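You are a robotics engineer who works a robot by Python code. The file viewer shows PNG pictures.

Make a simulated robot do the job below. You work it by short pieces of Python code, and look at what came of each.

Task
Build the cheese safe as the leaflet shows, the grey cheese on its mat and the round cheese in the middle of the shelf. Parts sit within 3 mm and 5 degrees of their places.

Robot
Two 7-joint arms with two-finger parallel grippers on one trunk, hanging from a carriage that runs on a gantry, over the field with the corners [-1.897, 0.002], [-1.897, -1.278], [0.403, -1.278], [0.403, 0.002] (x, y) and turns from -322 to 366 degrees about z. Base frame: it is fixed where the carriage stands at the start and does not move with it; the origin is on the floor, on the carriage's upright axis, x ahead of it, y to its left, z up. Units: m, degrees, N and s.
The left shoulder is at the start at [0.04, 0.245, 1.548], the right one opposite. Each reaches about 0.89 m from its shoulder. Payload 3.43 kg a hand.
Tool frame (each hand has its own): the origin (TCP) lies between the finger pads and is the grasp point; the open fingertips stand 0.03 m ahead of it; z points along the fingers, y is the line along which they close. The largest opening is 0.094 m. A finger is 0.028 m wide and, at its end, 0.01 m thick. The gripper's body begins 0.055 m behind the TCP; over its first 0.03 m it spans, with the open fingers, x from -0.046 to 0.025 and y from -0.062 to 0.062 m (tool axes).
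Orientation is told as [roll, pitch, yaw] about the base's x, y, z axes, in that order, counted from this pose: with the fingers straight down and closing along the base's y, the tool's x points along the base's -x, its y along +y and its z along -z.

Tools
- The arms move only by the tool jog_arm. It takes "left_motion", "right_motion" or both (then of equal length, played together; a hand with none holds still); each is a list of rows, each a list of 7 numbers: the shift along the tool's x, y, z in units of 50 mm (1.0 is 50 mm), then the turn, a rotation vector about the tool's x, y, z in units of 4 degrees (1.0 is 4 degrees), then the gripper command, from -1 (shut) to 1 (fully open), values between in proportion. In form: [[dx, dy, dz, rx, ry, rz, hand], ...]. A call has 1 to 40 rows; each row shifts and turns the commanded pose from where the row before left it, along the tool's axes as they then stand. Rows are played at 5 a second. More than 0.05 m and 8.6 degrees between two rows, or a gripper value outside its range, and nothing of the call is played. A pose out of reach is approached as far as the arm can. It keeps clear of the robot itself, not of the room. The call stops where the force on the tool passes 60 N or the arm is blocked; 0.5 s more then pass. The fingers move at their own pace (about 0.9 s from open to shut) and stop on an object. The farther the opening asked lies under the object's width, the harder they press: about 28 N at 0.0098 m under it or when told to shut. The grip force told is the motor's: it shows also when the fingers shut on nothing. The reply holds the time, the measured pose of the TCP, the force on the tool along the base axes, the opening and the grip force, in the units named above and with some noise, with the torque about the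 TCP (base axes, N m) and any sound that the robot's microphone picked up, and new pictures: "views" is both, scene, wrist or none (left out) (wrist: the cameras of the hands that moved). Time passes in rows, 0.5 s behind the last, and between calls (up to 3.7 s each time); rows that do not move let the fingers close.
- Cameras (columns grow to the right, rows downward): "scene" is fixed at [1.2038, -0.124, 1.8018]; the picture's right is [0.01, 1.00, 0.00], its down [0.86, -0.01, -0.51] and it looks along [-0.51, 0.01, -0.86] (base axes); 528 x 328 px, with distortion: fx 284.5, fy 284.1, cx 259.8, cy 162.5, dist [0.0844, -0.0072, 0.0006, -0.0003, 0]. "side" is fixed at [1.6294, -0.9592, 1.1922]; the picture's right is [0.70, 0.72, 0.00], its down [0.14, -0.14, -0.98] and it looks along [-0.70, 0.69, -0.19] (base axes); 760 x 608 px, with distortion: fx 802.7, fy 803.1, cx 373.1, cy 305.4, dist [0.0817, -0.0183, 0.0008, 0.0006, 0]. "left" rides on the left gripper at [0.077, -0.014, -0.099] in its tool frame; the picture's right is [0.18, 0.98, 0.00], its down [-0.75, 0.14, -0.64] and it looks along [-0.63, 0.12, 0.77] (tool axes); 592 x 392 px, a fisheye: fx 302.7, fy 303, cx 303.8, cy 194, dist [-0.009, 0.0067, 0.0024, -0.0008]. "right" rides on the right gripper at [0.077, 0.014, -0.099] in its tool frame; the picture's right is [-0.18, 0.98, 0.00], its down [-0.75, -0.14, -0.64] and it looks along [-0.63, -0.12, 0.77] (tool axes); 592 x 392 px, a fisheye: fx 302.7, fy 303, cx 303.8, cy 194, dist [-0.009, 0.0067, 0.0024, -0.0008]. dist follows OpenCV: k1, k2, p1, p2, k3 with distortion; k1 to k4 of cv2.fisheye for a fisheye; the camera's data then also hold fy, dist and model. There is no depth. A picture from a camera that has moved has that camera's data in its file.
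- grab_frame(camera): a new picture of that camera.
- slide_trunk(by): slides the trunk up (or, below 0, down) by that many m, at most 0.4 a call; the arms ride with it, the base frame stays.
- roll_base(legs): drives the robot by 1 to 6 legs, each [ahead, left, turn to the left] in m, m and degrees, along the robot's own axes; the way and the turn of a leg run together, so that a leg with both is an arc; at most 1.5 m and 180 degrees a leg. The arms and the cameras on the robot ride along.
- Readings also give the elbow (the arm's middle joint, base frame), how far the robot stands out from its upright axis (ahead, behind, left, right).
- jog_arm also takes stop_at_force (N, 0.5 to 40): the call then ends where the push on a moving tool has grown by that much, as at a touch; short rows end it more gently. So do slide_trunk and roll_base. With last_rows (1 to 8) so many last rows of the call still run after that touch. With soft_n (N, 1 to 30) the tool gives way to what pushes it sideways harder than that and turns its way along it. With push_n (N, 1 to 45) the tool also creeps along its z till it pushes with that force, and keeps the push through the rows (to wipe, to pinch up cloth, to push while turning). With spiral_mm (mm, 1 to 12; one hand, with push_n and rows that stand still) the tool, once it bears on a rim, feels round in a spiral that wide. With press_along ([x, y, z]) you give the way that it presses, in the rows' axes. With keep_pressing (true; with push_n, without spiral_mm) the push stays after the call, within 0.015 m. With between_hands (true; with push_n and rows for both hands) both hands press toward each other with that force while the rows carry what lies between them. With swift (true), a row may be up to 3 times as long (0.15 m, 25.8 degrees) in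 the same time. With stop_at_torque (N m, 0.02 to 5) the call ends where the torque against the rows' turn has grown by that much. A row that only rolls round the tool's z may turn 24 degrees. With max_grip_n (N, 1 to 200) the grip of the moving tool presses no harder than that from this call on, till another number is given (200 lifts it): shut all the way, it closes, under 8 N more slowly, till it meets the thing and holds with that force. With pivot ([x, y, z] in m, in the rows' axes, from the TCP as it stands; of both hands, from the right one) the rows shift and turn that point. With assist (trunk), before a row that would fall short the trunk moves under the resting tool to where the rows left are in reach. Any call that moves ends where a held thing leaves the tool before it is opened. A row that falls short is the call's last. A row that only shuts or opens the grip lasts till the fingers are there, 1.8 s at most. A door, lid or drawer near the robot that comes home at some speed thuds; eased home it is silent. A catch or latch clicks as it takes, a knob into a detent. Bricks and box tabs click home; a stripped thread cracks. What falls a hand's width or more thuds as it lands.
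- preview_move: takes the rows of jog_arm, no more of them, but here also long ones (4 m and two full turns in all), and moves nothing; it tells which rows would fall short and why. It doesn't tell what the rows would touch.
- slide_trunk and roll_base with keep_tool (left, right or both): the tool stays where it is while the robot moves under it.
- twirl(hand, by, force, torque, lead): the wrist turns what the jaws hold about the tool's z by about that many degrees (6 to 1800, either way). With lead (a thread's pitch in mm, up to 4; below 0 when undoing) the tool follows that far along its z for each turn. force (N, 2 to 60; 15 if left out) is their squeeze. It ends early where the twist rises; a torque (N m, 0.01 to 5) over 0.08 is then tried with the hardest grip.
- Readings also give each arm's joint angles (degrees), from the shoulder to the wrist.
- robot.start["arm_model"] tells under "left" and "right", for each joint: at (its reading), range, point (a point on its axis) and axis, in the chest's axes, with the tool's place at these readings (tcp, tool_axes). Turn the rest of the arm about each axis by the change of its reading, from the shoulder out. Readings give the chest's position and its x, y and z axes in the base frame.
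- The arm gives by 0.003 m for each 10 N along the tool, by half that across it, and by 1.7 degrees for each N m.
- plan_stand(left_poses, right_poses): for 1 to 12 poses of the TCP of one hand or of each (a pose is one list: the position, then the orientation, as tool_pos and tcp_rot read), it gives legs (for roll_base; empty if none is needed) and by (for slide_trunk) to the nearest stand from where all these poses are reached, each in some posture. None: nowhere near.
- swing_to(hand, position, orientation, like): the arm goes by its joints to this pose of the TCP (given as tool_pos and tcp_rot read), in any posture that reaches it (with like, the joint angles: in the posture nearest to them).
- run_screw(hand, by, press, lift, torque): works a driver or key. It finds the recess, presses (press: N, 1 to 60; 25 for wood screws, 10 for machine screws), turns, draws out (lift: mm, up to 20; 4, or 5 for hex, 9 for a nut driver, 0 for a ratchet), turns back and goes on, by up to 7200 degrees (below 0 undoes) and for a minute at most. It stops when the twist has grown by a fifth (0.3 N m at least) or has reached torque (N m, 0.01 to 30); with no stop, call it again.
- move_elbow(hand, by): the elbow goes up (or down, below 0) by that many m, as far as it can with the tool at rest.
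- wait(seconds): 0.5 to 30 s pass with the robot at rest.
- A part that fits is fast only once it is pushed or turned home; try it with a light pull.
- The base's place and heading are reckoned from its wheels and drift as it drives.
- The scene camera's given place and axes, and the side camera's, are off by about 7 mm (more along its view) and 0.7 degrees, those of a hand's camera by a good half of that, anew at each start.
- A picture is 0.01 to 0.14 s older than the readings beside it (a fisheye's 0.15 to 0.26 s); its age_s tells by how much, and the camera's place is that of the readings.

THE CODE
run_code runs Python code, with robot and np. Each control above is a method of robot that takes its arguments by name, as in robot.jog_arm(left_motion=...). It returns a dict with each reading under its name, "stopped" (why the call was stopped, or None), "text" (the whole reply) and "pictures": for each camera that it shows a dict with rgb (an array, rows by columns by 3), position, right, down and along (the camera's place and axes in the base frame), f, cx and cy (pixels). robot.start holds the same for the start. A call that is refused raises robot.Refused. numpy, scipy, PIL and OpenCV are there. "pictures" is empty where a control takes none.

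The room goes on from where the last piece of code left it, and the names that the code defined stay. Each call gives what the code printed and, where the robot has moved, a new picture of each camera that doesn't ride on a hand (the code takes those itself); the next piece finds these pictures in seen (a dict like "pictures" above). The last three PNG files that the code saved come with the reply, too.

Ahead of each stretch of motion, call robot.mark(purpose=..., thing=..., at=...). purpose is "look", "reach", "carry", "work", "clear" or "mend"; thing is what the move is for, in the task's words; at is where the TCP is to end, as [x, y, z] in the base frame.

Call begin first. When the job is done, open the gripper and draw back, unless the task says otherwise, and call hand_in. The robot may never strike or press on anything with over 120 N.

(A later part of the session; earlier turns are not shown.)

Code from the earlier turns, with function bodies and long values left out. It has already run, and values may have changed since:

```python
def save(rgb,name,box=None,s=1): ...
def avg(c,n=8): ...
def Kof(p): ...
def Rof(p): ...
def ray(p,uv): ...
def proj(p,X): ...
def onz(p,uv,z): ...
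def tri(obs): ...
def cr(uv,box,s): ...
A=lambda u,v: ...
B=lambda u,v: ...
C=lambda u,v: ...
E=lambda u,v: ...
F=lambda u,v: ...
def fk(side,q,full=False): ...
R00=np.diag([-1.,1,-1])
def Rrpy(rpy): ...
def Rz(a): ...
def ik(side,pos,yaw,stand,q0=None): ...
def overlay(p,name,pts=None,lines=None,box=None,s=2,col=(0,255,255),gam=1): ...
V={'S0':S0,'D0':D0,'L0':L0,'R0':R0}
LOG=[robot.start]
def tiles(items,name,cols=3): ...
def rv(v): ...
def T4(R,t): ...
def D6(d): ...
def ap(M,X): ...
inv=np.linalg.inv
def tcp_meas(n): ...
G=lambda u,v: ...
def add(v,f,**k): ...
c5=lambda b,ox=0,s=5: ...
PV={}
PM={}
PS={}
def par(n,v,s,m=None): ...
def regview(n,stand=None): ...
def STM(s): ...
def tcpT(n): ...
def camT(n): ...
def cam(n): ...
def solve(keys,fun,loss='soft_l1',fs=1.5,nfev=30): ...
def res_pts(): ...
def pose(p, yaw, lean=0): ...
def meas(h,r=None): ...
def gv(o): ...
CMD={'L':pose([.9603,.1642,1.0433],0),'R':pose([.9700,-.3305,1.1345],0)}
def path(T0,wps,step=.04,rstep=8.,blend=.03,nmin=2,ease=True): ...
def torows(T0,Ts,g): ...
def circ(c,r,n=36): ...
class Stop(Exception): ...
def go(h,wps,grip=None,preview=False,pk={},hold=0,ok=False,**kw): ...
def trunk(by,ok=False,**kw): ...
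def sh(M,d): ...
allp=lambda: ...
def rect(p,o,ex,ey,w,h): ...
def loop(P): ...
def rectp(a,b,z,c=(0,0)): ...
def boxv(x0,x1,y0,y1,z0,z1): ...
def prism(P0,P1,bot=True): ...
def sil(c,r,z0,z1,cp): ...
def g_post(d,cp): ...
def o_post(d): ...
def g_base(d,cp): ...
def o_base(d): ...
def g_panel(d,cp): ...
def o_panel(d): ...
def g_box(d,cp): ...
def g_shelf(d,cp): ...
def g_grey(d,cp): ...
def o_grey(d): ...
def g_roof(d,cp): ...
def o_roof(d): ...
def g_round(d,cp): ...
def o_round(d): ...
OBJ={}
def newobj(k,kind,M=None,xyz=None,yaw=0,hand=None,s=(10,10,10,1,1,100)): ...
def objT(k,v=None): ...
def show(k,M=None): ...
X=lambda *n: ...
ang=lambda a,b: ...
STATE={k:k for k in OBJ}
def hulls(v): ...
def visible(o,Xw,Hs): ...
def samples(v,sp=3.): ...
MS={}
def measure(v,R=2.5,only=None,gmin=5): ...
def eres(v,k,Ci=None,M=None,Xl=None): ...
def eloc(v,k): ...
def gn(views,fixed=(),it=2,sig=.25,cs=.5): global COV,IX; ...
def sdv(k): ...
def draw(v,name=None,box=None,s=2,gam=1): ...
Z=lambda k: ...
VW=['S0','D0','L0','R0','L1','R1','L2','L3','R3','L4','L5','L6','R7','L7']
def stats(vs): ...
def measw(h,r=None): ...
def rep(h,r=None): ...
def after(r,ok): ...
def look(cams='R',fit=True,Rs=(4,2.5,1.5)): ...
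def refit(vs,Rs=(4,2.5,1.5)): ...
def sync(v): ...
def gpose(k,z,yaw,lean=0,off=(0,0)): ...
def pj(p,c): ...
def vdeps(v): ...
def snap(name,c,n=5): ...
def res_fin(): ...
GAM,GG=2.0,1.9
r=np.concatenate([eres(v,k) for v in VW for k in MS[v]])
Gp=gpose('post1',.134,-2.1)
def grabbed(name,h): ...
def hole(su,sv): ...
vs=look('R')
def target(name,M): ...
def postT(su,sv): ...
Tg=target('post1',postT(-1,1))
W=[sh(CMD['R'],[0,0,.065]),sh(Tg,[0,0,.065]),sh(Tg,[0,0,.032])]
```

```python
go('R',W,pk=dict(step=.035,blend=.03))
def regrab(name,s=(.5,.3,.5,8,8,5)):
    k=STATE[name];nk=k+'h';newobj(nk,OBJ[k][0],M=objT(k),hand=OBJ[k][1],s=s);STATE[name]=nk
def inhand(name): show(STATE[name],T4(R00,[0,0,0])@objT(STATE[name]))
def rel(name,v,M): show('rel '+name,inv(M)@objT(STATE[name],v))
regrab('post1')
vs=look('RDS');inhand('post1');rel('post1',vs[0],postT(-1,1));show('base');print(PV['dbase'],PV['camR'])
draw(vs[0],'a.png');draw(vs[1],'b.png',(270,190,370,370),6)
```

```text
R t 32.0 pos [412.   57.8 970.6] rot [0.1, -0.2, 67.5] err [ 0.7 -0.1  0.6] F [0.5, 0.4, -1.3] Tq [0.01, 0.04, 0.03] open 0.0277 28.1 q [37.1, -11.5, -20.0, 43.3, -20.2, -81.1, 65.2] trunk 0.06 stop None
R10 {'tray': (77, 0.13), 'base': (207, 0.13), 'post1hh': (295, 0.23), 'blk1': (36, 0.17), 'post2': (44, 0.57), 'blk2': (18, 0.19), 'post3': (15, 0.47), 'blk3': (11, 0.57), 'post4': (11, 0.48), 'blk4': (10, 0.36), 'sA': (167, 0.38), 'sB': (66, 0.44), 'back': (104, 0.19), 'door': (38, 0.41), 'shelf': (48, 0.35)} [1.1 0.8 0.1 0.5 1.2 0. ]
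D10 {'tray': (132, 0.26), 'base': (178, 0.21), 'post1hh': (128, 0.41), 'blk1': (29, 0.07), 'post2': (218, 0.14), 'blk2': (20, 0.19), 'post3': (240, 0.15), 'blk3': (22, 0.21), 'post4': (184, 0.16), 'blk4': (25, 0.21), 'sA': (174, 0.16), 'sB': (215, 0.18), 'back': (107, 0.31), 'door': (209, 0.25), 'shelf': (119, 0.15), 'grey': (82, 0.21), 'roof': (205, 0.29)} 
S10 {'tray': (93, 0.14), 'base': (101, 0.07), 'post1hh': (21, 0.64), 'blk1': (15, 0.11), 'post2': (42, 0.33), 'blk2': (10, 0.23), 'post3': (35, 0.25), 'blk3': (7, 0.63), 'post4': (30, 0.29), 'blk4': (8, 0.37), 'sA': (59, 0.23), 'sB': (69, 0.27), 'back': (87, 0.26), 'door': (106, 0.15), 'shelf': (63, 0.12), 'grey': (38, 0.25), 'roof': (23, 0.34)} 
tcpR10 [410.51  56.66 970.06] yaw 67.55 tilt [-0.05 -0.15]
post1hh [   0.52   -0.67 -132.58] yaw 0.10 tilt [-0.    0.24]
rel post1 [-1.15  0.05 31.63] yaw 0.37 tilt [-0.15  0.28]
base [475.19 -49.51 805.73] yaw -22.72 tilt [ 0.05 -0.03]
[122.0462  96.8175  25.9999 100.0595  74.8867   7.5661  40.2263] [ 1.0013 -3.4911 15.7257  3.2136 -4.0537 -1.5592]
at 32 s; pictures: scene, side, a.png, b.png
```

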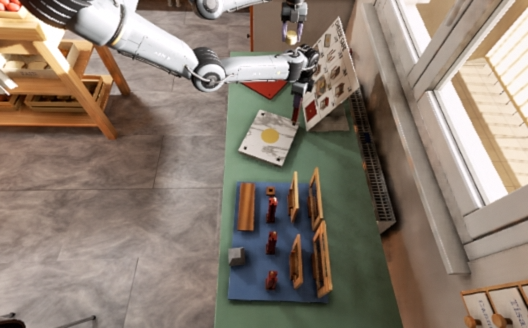

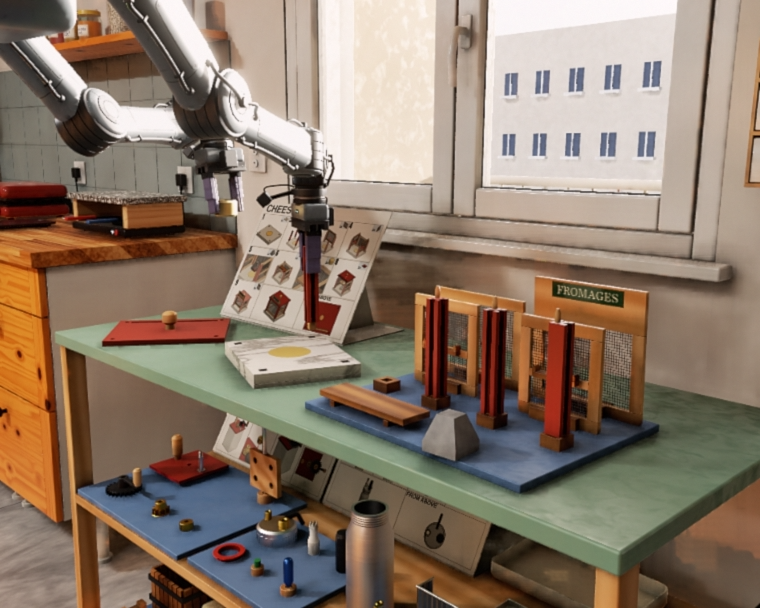

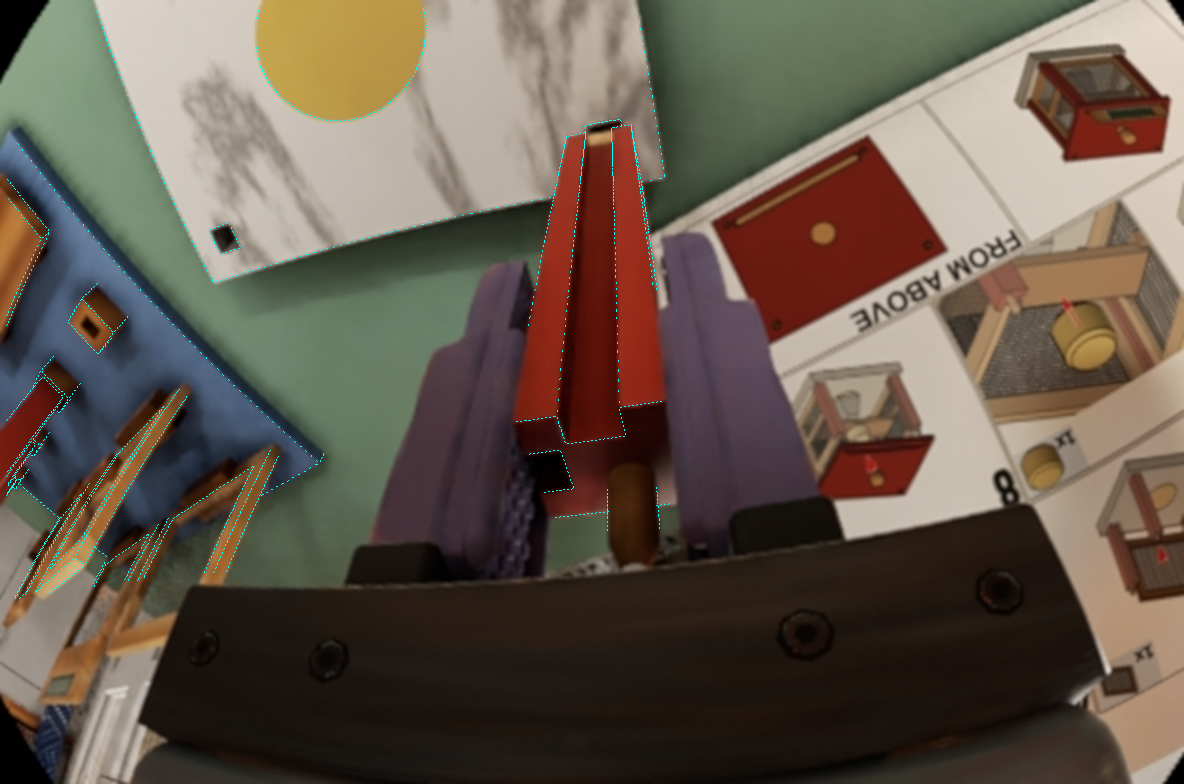

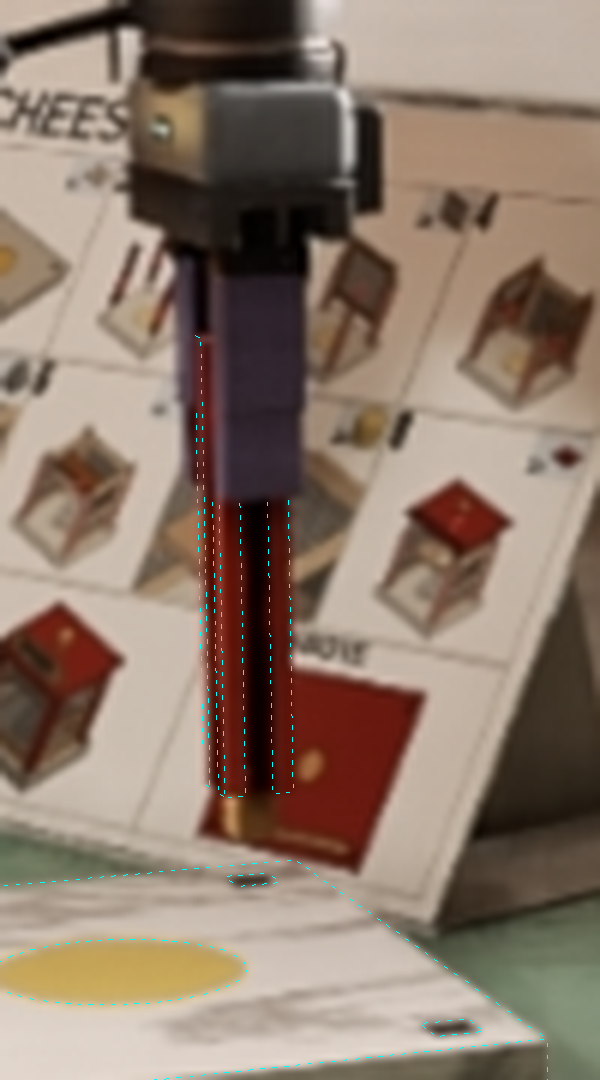

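```python
sync(vs[0]);Tg=target('post1',postT(-1,1))
go('R',[sh(Tg,[0,0,.022]),sh(Tg,[0,0,-.001])],pk=dict(step=.005,blend=.003),stop_at_force=6,ok=True)
print((measw('R')[:3,3]-Tg[:3,3])*1000)
```

```text
R t 34.3 pos [412.6  58.9 937.8] rot [0.3, 0.0, 67.0] err [0.9 1.1 0.4] F [0.4, 0.4, -1.0] Tq [-0.04, -0.05, -0.05] open 0.0277 27.7 q [40.1, -12.4, -21.2, 33.0, -16.9, -73.5, 63.2] trunk 0.06 stop None
[ 0.8551  1.0717 -0.6252]
at 34 s; pictures: scene, side
```

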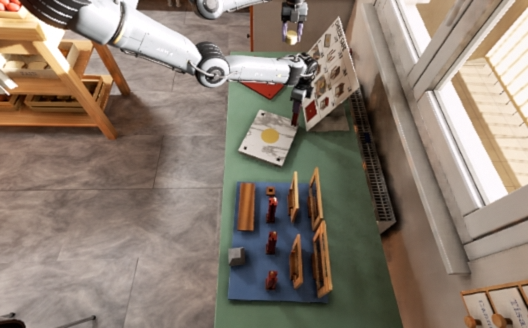

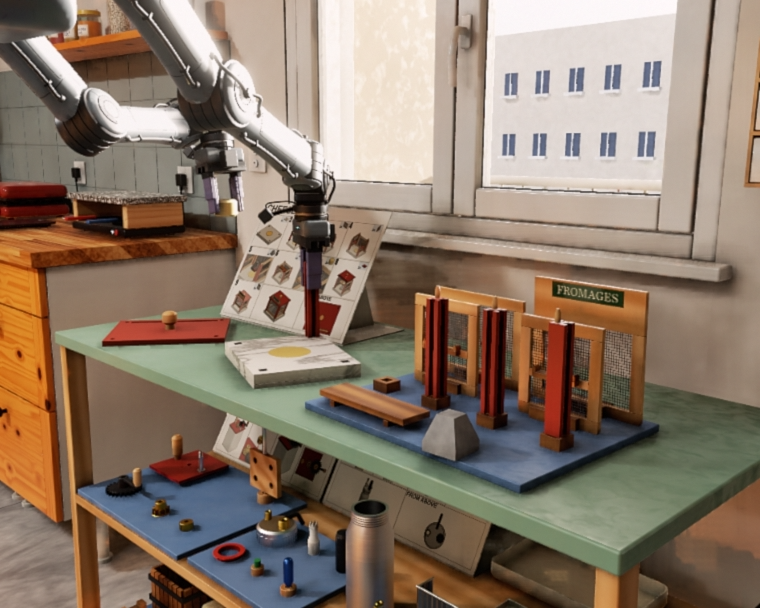

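```python
robot.mark(purpose='work',thing='first post',at=list(Tg[:3,3]))
go('R',sh(CMD['R'],[0,0,-.005]),pk=dict(step=.003),hold=2)
regrab('post1',(.5,.3,2,8,8,5))
vs=look('RD');inhand('post1');rel('post1',vs[0],postT(-1,1));show('base')
draw(vs[0],'a.png',(240,20,360,140),8);draw(vs[1],'b.png',(280,250,350,350),10)
```

```text
R t 35.2 pos [412.   60.8 936.9] rot [0.1, 0.2, 67.1] err [0.3 3.  4.5] F [1.6, -3.3, 12.7] Tq [-0.25, -0.15, -0.05] open 0.0277 27.6 q [41.0, -12.7, -21.0, 31.2, -16.5, -73.0, 62.7] trunk 0.06 stop None
   > left_mean force: [-0.54, 0.31, -0.83]
   > right_mean force: [1.45, -3.23, 12.06]
R11 {'tray': (73, 0.11), 'base': (206, 0.15), 'post1hhh': (280, 0.22), 'blk1': (36, 0.14), 'post2': (29, 0.39), 'blk2': (23, 0.18), 'post3': (6, 0.77), 'blk3': (8, 0.22), 'blk4': (3, 0.47), 'sA': (141, 0.48), 'sB': (48, 0.61), 'back': (71, 0.14), 'door': (13, 0.33), 'shelf': (5, 0.25)} [ 0.3 -0.7 -0.6 -0.9  0.   0.9]
D11 {'tray': (132, 0.26), 'base': (169, 0.19), 'post1hhh': (123, 0.34), 'blk1': (29, 0.1), 'post2': (217, 0.14), 'blk2': (20, 0.15), 'post3': (238, 0.14), 'blk3': (22, 0.2), 'post4': (184, 0.16), 'blk4': (25, 0.22), 'sA': (175, 0.15), 'sB': (215, 0.18), 'back': (107, 0.29), 'door': (211, 0.24), 'shelf': (119, 0.13), 'grey': (83, 0.17), 'roof': (206, 0.28)} 
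tcpR11 [411.6   59.93 937.77] yaw 67.07 tilt [0.24 0.1 ]
post1hhh [  -0.49   -1.09 -132.6 ] yaw -0.09 tilt [0.44 0.42]
rel post1 [ 0.44  0.33 -0.56] yaw -0.32 tilt [0.65 0.3 ]
base [475.31 -49.5  805.6 ] yaw -22.70 tilt [ 0.06 -0.04]
at 35 s; pictures: scene, side, a.png, b.png
```

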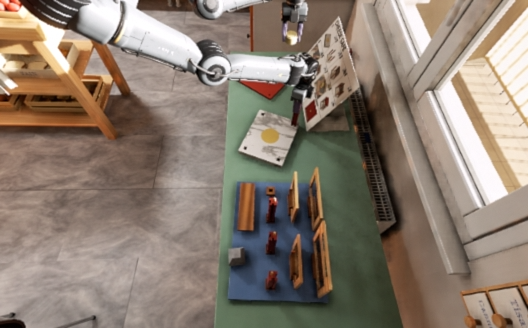

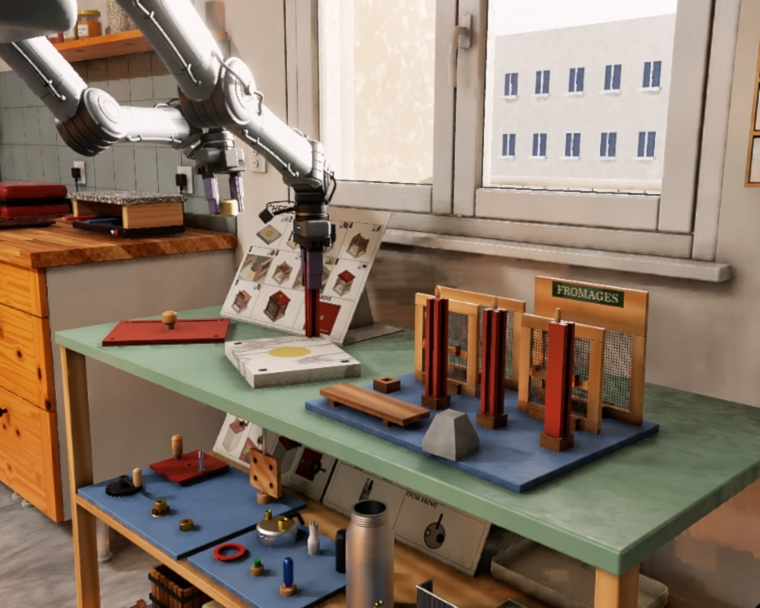

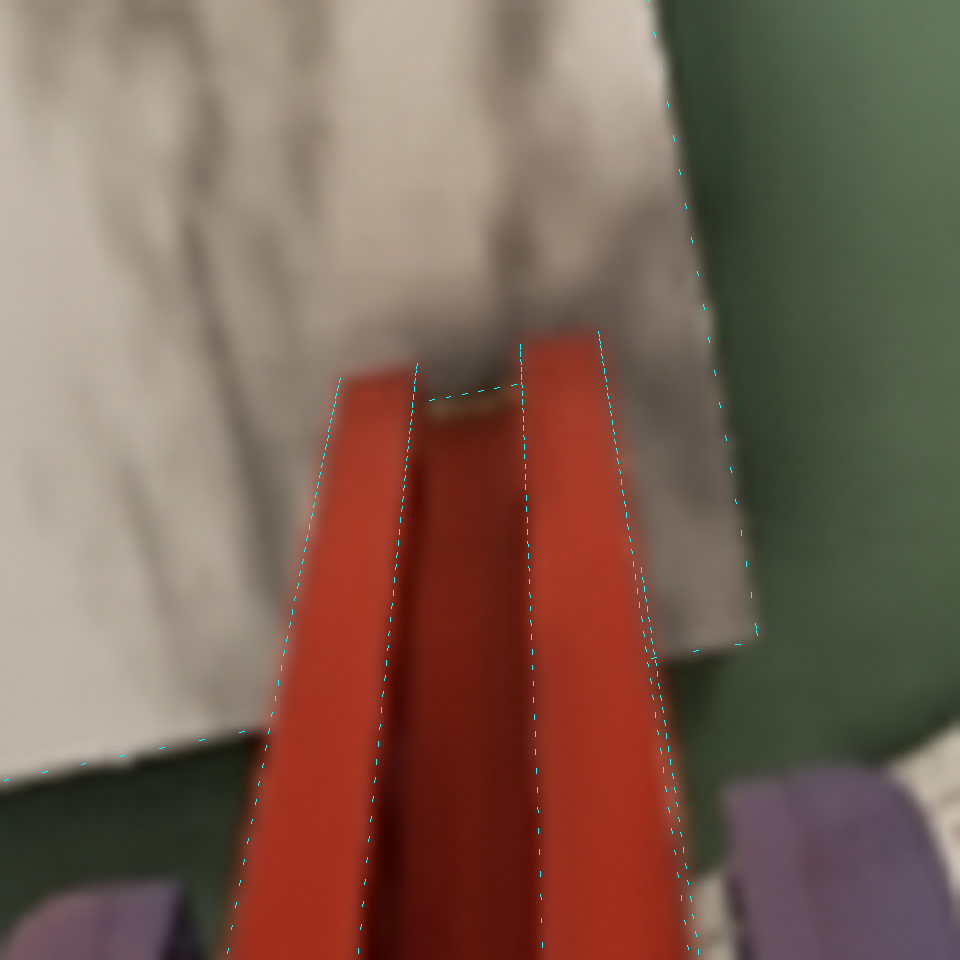

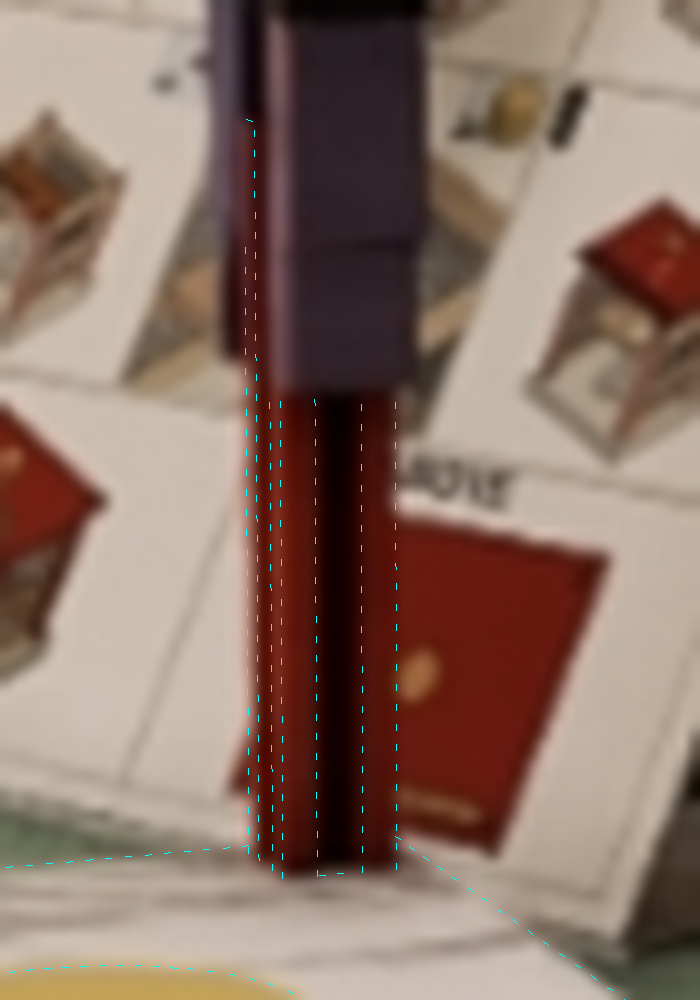

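```python
go('R',sh(CMD['R'],[0,0,.0075]),pk=dict(step=.004),hold=2)
```

```text
R t 36.4 pos [412.   59.6 940.3] rot [0.3, 0.2, 67.0] err [0.3 1.8 0.4] F [-0.4, 0.3, -0.4] Tq [0.1, 0.01, 0.0] open 0.0277 28.0 q [40.3, -12.4, -20.7, 32.8, -16.9, -73.8, 63.0] trunk 0.06 stop None
   > left_mean force: [-0.03, 0.22, -0.85]
   > right_mean force: [0.05, 0.67, -0.71]
at 36 s; pictures: scene, side
```

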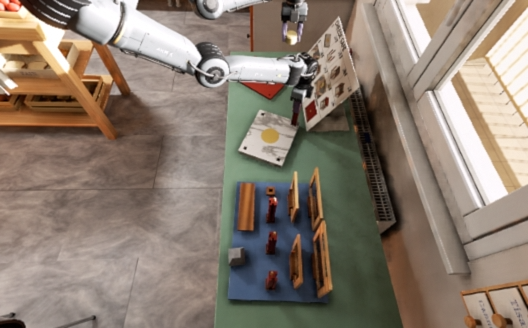

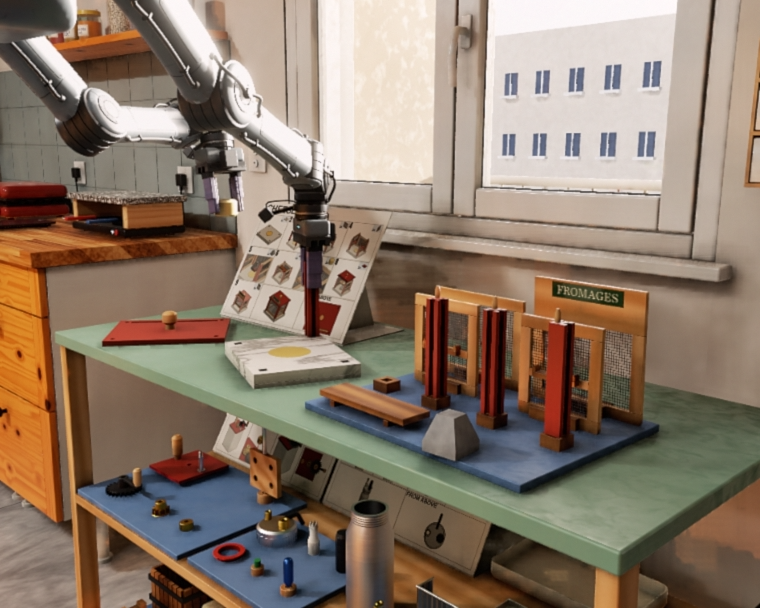

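```python
go('R',sh(CMD['R'],[-.0004,-.0004,-.0035]),pk=dict(step=.003))
def released(name,M,s=(1,1,.3,8,8,30)):
    k=STATE[name];nk=name+'P';newobj(nk,OBJ[k][0],M=M,s=s);STATE[name]=nk
robot.mark(purpose='clear',thing='first post',at=list(CMD['R'][:3,3]+[0,0,.09]))
go('R',CMD['R'],gv(.052),pk=dict(nmin=1))
released('post1',postT(-1,1))
Gp=gpose('post2',.131,-2.1)
robot.mark(purpose='reach',thing='second post',at=list(Gp[:3,3]))
go('R',[sh(CMD['R'],[0,0,.1]),sh(Gp,[0,0,.1]),sh(Gp,[0,0,.012])],pk=dict(step=.042,blend=.03))
vs=look('RD');show('post2');print(ap(inv(tcpT(vs[0])),ap(objT('post2'),[0,0,.131]))*1000);rel('post1',vs[0],postT(-1,1))
draw(vs[0],'a.png')
```

```text
R t 37.0 pos [412.   58.7 937.6] rot [0.0, 0.1, 67.0] err [0.7 1.3 1.2] F [1.2, 0.1, 4.0] Tq [0.04, -0.11, -0.04] open 0.0277 27.8 q [40.6, -12.6, -21.2, 32.0, -16.5, -73.3, 62.9] trunk 0.06 stop None
R t 38.2 pos [412.   58.6 937.5] rot [-0.1, 0.1, 67.0] err [0.7 1.2 1.1] F [0.0, -0.3, -0.1] Tq [-0.04, -0.01, 0.03] open 0.0517 0.1 q [40.6, -12.6, -21.2, 32.0, -16.5, -73.3, 62.9] trunk 0.06 stop None
   > left_mean force: [-0.35, 0.08, -0.44]
   > right_mean force: [0.07, -0.06, 0.25]
R t 42.2 pos [847.7 -59.5 951.1] rot [-0.1, -0.1, -2.1] err [ 0.3  0.  -1.1] F [-1.0, 0.4, 0.2] Tq [0.02, 0.03, -0.01] open 0.0517 0.1 q [11.1, 5.6, 26.6, 78.8, -7.8, -91.4, 72.7] trunk 0.06 stop None
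R12 {'tray': (49, 0.17), 'post2': (242, 0.17), 'blk2': (28, 0.28), 'post3': (82, 0.46), 'blk3': (14, 0.61), 'post4': (37, 0.37), 'blk4': (11, 0.47), 'sA': (195, 0.17), 'back': (89, 0.12), 'door': (118, 0.23), 'shelf': (94, 0.1), 'grey': (3, 0.35)} [ 0.2 -0.4  0.2  3.2  0.7  1.3]
D12 {'tray': (132, 0.27), 'base': (169, 0.19), 'post1P': (186, 0.26), 'blk1': (29, 0.12), 'post2': (186, 0.13), 'blk2': (20, 0.18), 'post3': (242, 0.14), 'blk3': (22, 0.2), 'post4': (184, 0.15), 'blk4': (25, 0.21), 'sA': (124, 0.16), 'sB': (214, 0.17), 'back': (80, 0.32), 'door': (209, 0.22), 'shelf': (118, 0.11), 'grey': (81, 0.12), 'roof': (207, 0.29)} 
tcpR12 [847.05 -60.1  950.92] yaw -2.12 tilt [-0.01  0.29]
post2 [847.47 -59.65 809.39] yaw 87.64 tilt [0.03 0.04]
[-0.4726  0.621  10.5318]
rel post1 [-0.25 -0.25 -0.39] yaw 0.32 tilt [-0.03 -0.12]
at 42 s; pictures: scene, side, a.png
```

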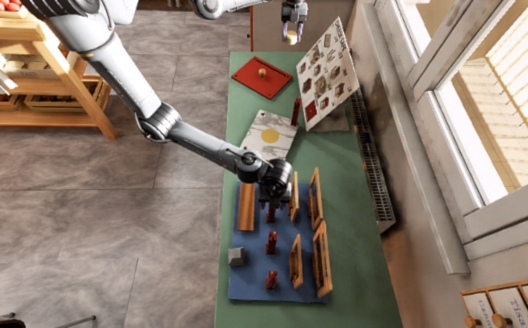

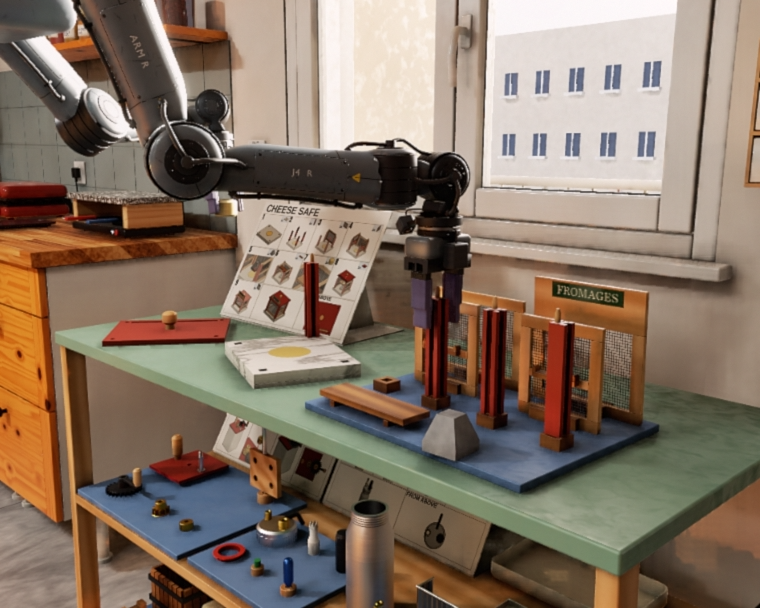

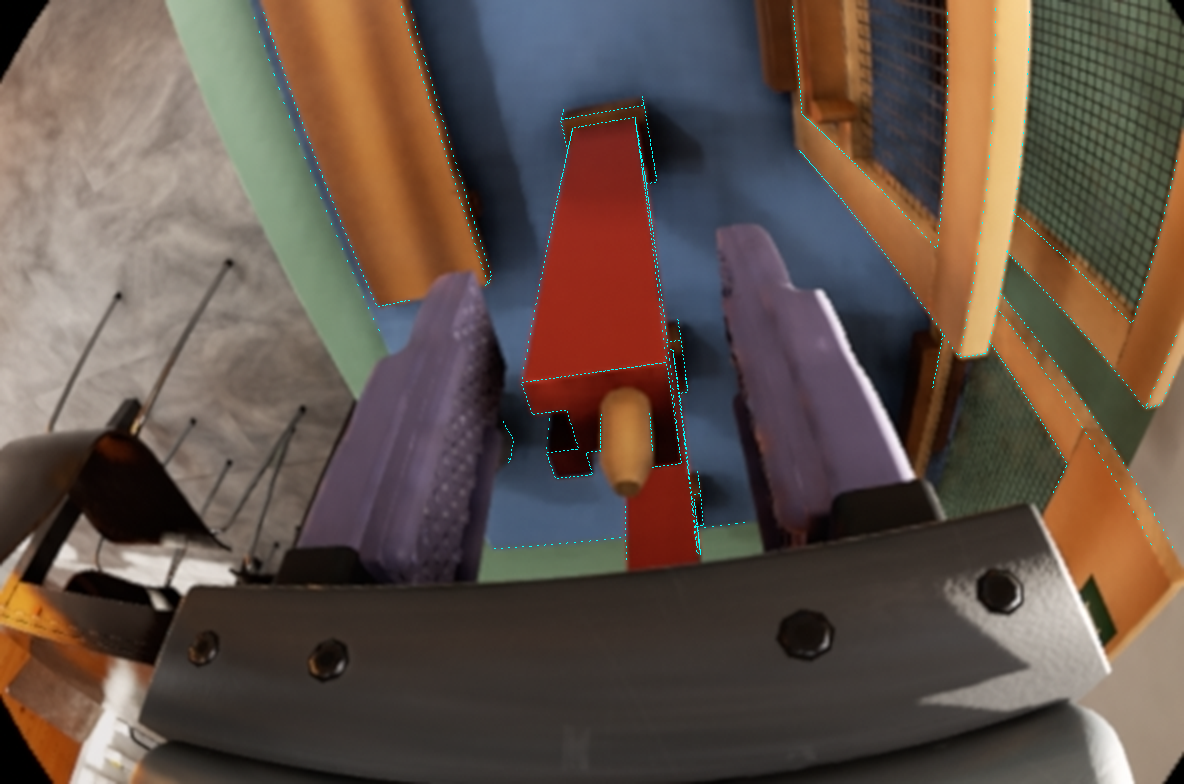

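```python
def postG(k,yaw): return sh(gpose(k,.131,yaw),Rz(yaw)@[-.0002,.0007,0])
def pick_post(k,yaw,su,sv,label,v):
    sync(v);Gp=postG(k,yaw)
    go('R',Gp,pk=dict(step=.012));go('R',CMD['R'],-1,pk=dict(nmin=1))
    assert 0.022<LOG[-1]['right_opening']<0.030
    grabbed(k,'R');Tg=target(k,postT(su,sv))
    robot.mark(purpose='carry',thing=label,at=list(Tg[:3,3]))
    W=[sh(CMD['R'],[0,0,.065]),sh(Tg,[0,0,.065]),sh(Tg,[0,0,.03])]
    assert 'every row' in go('R',W,pk=dict(step=.036,blend=.03),preview=True)['text']
    go('R',W,pk=dict(step=.036,blend=.03))
    vs=look('RD');inhand(k);rel(k,vs[0],postT(su,sv));show('base');draw(vs[0],'a.png');return vs
vs=pick_post('post2',-2.2,-1,-1,'second post',vs[0])
```

```text
R t 42.9 pos [846.8 -58.5 941. ] rot [0.2, -0.1, -2.6] err [-0.6  0.3  0.6] F [0.6, -0.1, -0.1] Tq [0.03, 0.01, -0.03] open 0.0517 0.1 q [11.2, 5.7, 26.6, 77.1, -7.4, -89.4, 72.9] trunk 0.06 stop None
R t 44.0 pos [846.8 -58.4 941.1] rot [0.3, -0.1, -2.6] err [-0.6  0.4  0.7] F [-0.2, 1.0, -0.1] Tq [-0.02, -0.03, -0.03] open 0.0278 27.9 q [11.2, 5.7, 26.5, 77.1, -7.4, -89.4, 72.9] trunk 0.06 stop None
   > left_mean force: [0.14, -0.27, -0.79]
   > right_mean force: [0.19, -0.19, 0.11]
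19 right hand would fall short: row 18, 19 (row 18: the arm would meet the robot's body; short by 0.021 m and 1.0 degrees; another posture of the arm reaches the last pose; with assist the robot looks for a place from which the rows are in reach)
Traceback (most recent call last):
  File "code34", line 13, in <module>
    vs=pick_post('post2',-2.2,-1,-1,'second post',vs[0])
  File "code34", line 10, in pick_post
    assert 'every row' in go('R',W,pk=dict(step=.036,blend=.03),preview=True)['text']
           ^^^^^^^^^^^^^^^^^^^^^^^^^^^^^^^^^^^^^^^^^^^^^^^^^^^^^^^^^^^^^^^^^^^^^^^^^^
AssertionError
at 44 s; pictures: scene, side
```

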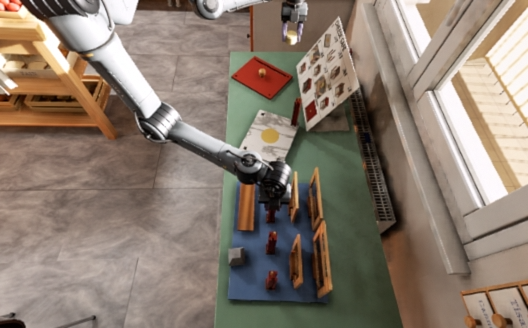

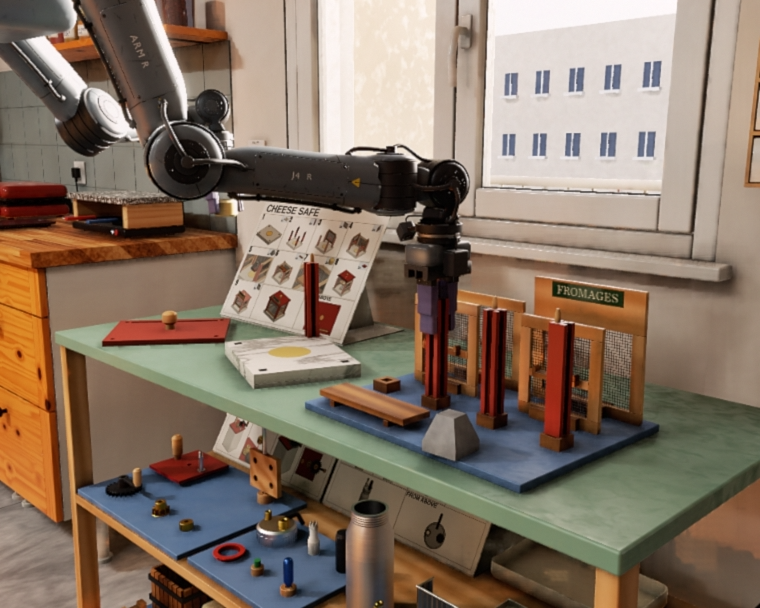

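```python
Tg=target('post2',postT(-1,-1))
up=sh(CMD['R'],[0,0,.065])
for W,st in [([up,sh(Tg,[0,0,.065]),Tg],.036),([up,sh(Tg,[0,0,.065]),Tg],.02),([up,sh(Tg,[0.1,0,.035]),sh(Tg,[0,0,.035]),Tg],.03),([up,sh(Tg,[0.03,0,.035]),sh(Tg,[0.03,0,-.005])],.03),([up,sh(Tg,[0,0,.07])],.036),([up,sh(Tg,[0,0,.125]),sh(Tg,[0,0,.055])],.036),([up,sh(Tg,[0,0,.165]),sh(Tg,[0,0,.095])],.036)]:
    go('R',W,pk=dict(step=st,blend=.03),preview=True)
for z in [1.487,1.43,1.38]: print(ik('right',Tg[:3,3],67,(.4,-.518,90,z)))
print(robot.plan_stand(right_poses=[list(Tg[:3,3])+[0,0,67.3]])['text'])
```

```text
19 right hand would fall short: row 17, 18, 19 (row 17: the arm would meet the robot's body; short by 0.017 m and 1.0 degrees; another posture of the arm reaches the last pose; with assist the robot looks for a place from which the rows are in reach)
33 right hand would fall short: row 29, 30 (row 29: the arm would meet the robot's body; short by 0.006 m and 1.0 degrees; another posture of the arm reaches the last pose; with assist the robot looks for a place from which the rows are in reach)
22 every row is in reach
21 every row is in reach
18 right hand would fall short: row 18 (row 18: the arm would meet the robot's body; short by 0.007 m and 1.0 degrees; another posture of the arm reaches the last pose; with assist the robot looks for a place from which the rows are in reach)
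20 right hand would fall short: row 19, 20 (row 19: the arm would meet the robot's body; short by 0.018 m and 0.0 degrees; another posture of the arm reaches the last pose; with assist the robot looks for a place from which the rows are in reach)
20 every row is in reach
(array([ 23.9922,  -8.1316, -33.6244,  60.662 , -53.9406, -81.6348, 110.5484]), np.float64(2.895685085216981e-05), np.float64(14.868371511557712))
(array([ 14.8287,  -9.987 , -38.4178,  78.7265,  13.7895, -96.6581,  48.7775]), np.float64(2.965619191759605e-05), np.float64(13.013017551541239))
(array([  17.697 ,   -8.5615,  -42.5783,   84.8734,   23.3676, -104.7818,   43.2846]), np.float64(4.034338591052128e-05), np.float64(10.218216827320319))
legs: []
by: -0.1
at 44 s; pictures: scene, side
```

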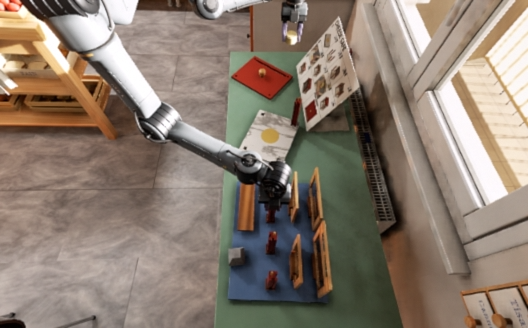

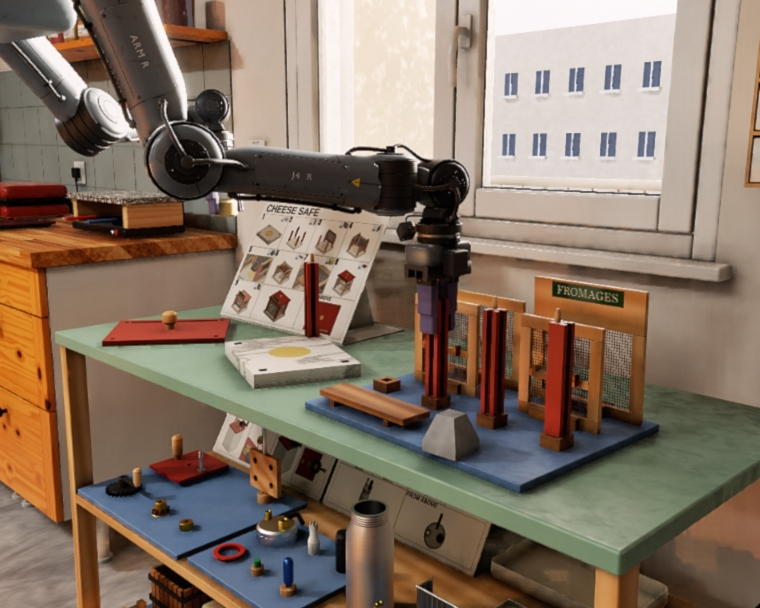

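```python
W=[up,sh(Tg,[0.1,0,.036]),sh(Tg,[0,0,.031])]
assert 'every row' in go('R',W,pk=dict(step=.03,blend=.03),preview=True)['text']
go('R',W,pk=dict(step=.03,blend=.03))
vs=look('RD');inhand('post2');rel('post2',vs[0],postT(-1,-1));show('base');draw(vs[0],'a.png')
sync(vs[0]);Tg=target('post2',postT(-1,-1))
go('R',[sh(Tg,[0,0,.022]),sh(Tg,[0,0,-.003])],pk=dict(step=.005,blend=.003),preview=True)
```

```text
21 every row is in reach
R t 49.3 pos [351.9 -78.9 968.6] rot [0.2, -0.2, 67.0] err [-1.6  1.1  0.7] F [-0.2, 0.0, -1.1] Tq [-0.01, 0.0, -0.03] open 0.0278 27.7 q [21.1, -10.7, -26.9, 66.4, -56.9, -89.5, 108.7] trunk 0.06 stop None
R13 {'tray': (52, 0.36), 'base': (101, 0.96), 'post1P': (8, 0.92), 'blk1': (28, 0.79), 'post2h': (203, 0.24), 'blk2': (23, 0.52), 'post3': (46, 0.64), 'blk3': (18, 0.56), 'post4': (12, 0.58), 'blk4': (6, 0.07), 'sA': (28, 0.8), 'shelf': (66, 0.31), 'grey': (48, 0.31), 'roof': (99, 1.24)} [-0.7 -0.3 -0.9  3.4 -2.3 -0.2]
D13 {'tray': (132, 0.26), 'base': (169, 0.16), 'post1P': (188, 0.27), 'blk1': (29, 0.09), 'post2h': (81, 0.16), 'blk2': (32, 0.13), 'post3': (240, 0.14), 'blk3': (23, 0.23), 'post4': (183, 0.15), 'blk4': (25, 0.21), 'sA': (201, 0.17), 'sB': (216, 0.19), 'back': (113, 0.31), 'door': (214, 0.25), 'shelf': (118, 0.09), 'grey': (79, 0.13), 'roof': (196, 0.32)} 
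tcpR13 [352.09 -77.88 969.34] yaw 67.03 tilt [-0.08 -0.29]
post2h [   0.18   -0.86 -131.8 ] yaw 89.39 tilt [0.16 0.31]
rel post2 [ 1.4  -2.02 31.63] yaw -0.88 tilt [0.35 0.14]
base [474.82 -49.19 805.79] yaw -22.71 tilt [ 0.06 -0.03]
9 every row is in reach
at 49 s; pictures: scene, side, a.png
```

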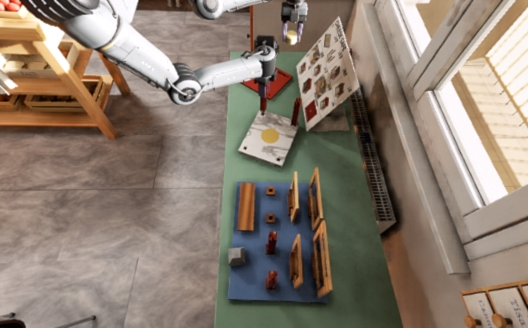

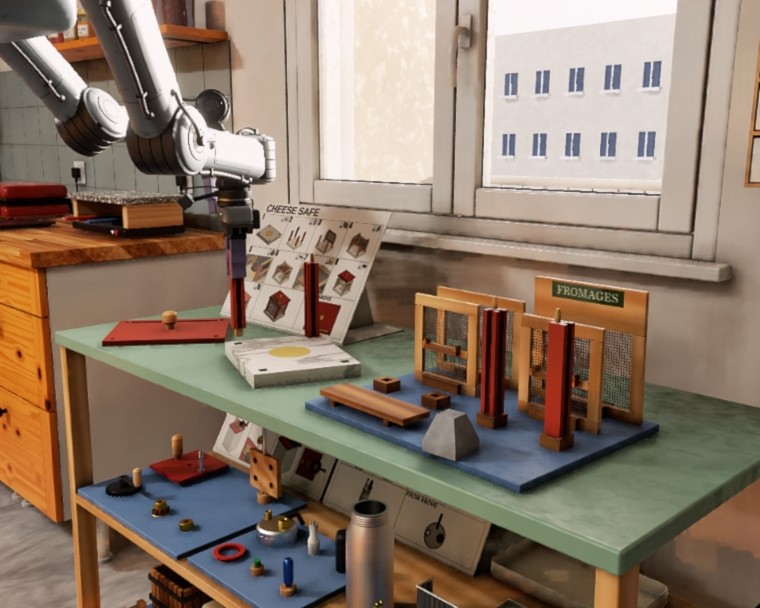

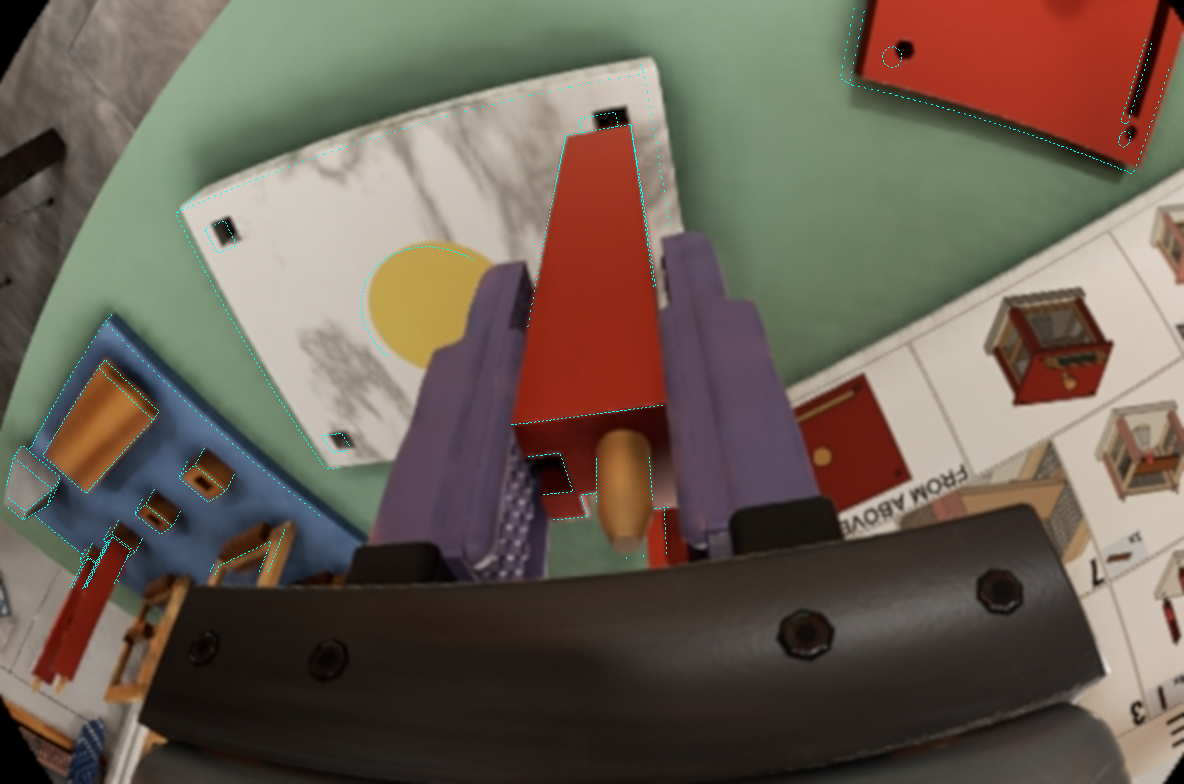

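```python
p2=avg('right',3);print('diff',np.abs(p2['f32']-V['R13']['raw']).mean(),p2['position'],V['R13']['position'])
VS=[1.5,1.5,1.5,5,5,5]
for n in V:
    if n[0] in 'LR': PS['v'+n][:]=VS
def regview(n,stand=None):
    p=V[n];p['stand']=stand
    if n[0] in 'LR': p['tcp']=tcp_meas(n);par('v'+n,np.zeros(6),VS)
    p['T']=T4(Rof(p),p['position'])
def refit(vs,Rs=(2.5,1.5),pre=(9,6,4)):
    hv=[v for v in vs if v[0] in 'LR'];free=['v'+v for v in hv]+[k for v in hv for k in V[v]['objs'] if OBJ[k][1]]
    for R in pre:
        for v in hv: measure(v,R)
        gn(hv,fixed=[k for k in PV if k not in free],cs=R/3,it=4)
    for R in Rs:
        for v in vs: measure(v,R if v[0] in 'LR' else min(R,2))
        gn(VW,cs=R/3,it=2)
    stats(vs)
    for v in hv: show('tcp'+v,tcpT(v)@T4(R00,[0,0,0]))
refit(vs,(3,2,1.5))
inhand('post2');rel('post2',vs[0],postT(-1,-1));show('base');draw(vs[0],'a.png');draw(vs[1],'b.png',(215,240,335,365),7)
for n in VW:
    if n[0] in'LR':print(n,PV['v'+n].round(1))
print(PV['camR'],PV['intR'],PV['st2'])
```

```text
diff 4.651432842281056 [ 0.3091 -0.1442  1.0677] [ 0.3091 -0.1442  1.0677]
R13 {'tray': (75, 0.14), 'base': (215, 0.17), 'post1P': (9, 0.14), 'blk1': (30, 0.18), 'post2h': (203, 0.21), 'blk2': (24, 0.13), 'post3': (46, 0.6), 'blk3': (17, 0.45), 'post4': (12, 0.57), 'blk4': (6, 0.15), 'sA': (27, 0.29), 'shelf': (75, 0.12), 'grey': (49, 0.38), 'roof': (124, 0.05)} [-2.2 -5.1 -1.3  3.4 -4.8  0.7]
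D13 {'tray': (132, 0.26), 'base': (170, 0.16), 'post1P': (187, 0.26), 'blk1': (29, 0.11), 'post2h': (80, 1.0), 'blk2': (32, 0.14), 'post3': (240, 0.14), 'blk3': (23, 0.24), 'post4': (183, 0.14), 'blk4': (25, 0.21), 'sA': (201, 0.16), 'sB': (216, 0.19), 'back': (113, 0.32), 'door': (214, 0.23), 'shelf': (118, 0.1), 'grey': (80, 0.13), 'roof': (206, 0.29)} 
tcpR13 [358.14 -79.01 969.71] yaw 67.01 tilt [-0.14 -0.42]
post2h [  -0.2    -0.79 -130.99] yaw 88.77 tilt [0.   0.24]
rel post2 [-3.73 -3.45 32.52] yaw -1.49 tilt [0.28 0.43]
base [475.5  -49.72 806.09] yaw -22.72 tilt [ 0.07 -0.03]
L0 [-0.4  0.1 -0.3  1.   1.6  0.9]
R0 [-0.1 -0.6 -0.3 -1.9 -0.5 -0.4]
L1 [ 0.2 -0.2  0.1  0.8  3.2 -0.2]
R1 [ 0.9 -0.2  0.2 -1.5  0.9  0.6]
L2 [ 0.2 -1.   0.4 -1.3 -2.3 -4.2]
L3 [ 0.3 -0.5  0.9  0.5  0.8 -0.8]
R3 [ 0.3  0.2  0.6 -1.2 -2.6 -0.8]
L4 [-0.2  1.3  0.1 -0.6  0.1  1.8]
L5 [ 0.6  0.4  0.3  0.5  0.2 -0.3]
L6 [-0.2  1.1  0.2  2.5 -0.6 -0.8]
R7 [ 1.   0.6 -0.8  0.9  1.1 -1.2]
L7 [ 1.2  0.5 -1.1 -0.9 -0.3 -0.9]
R8 [-0.   0.  -2.   2.1  1.2  1.7]
R9 [-0.2  0.2 -0.5  1.3  2.4  0.5]
R10 [1.3 1.9 0.  4.5 3.4 0.5]
R11 [ 0.7  0.1 -1.1  0.8  0.8  1.7]
R12 [ 0.8 -0.5 -0.2  5.4  1.7  2.4]
R13 [-2.2 -5.1 -1.3  3.4 -4.8  0.7]
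[ 0.7955 -3.3649 15.4026  0.6274 -1.182  -0.8318] [ 2.254  -0.3582 -0.2798 -0.8007] [ 0.0155 -0.6496  0.8861]
at 49 s; pictures: a.png, b.png
```

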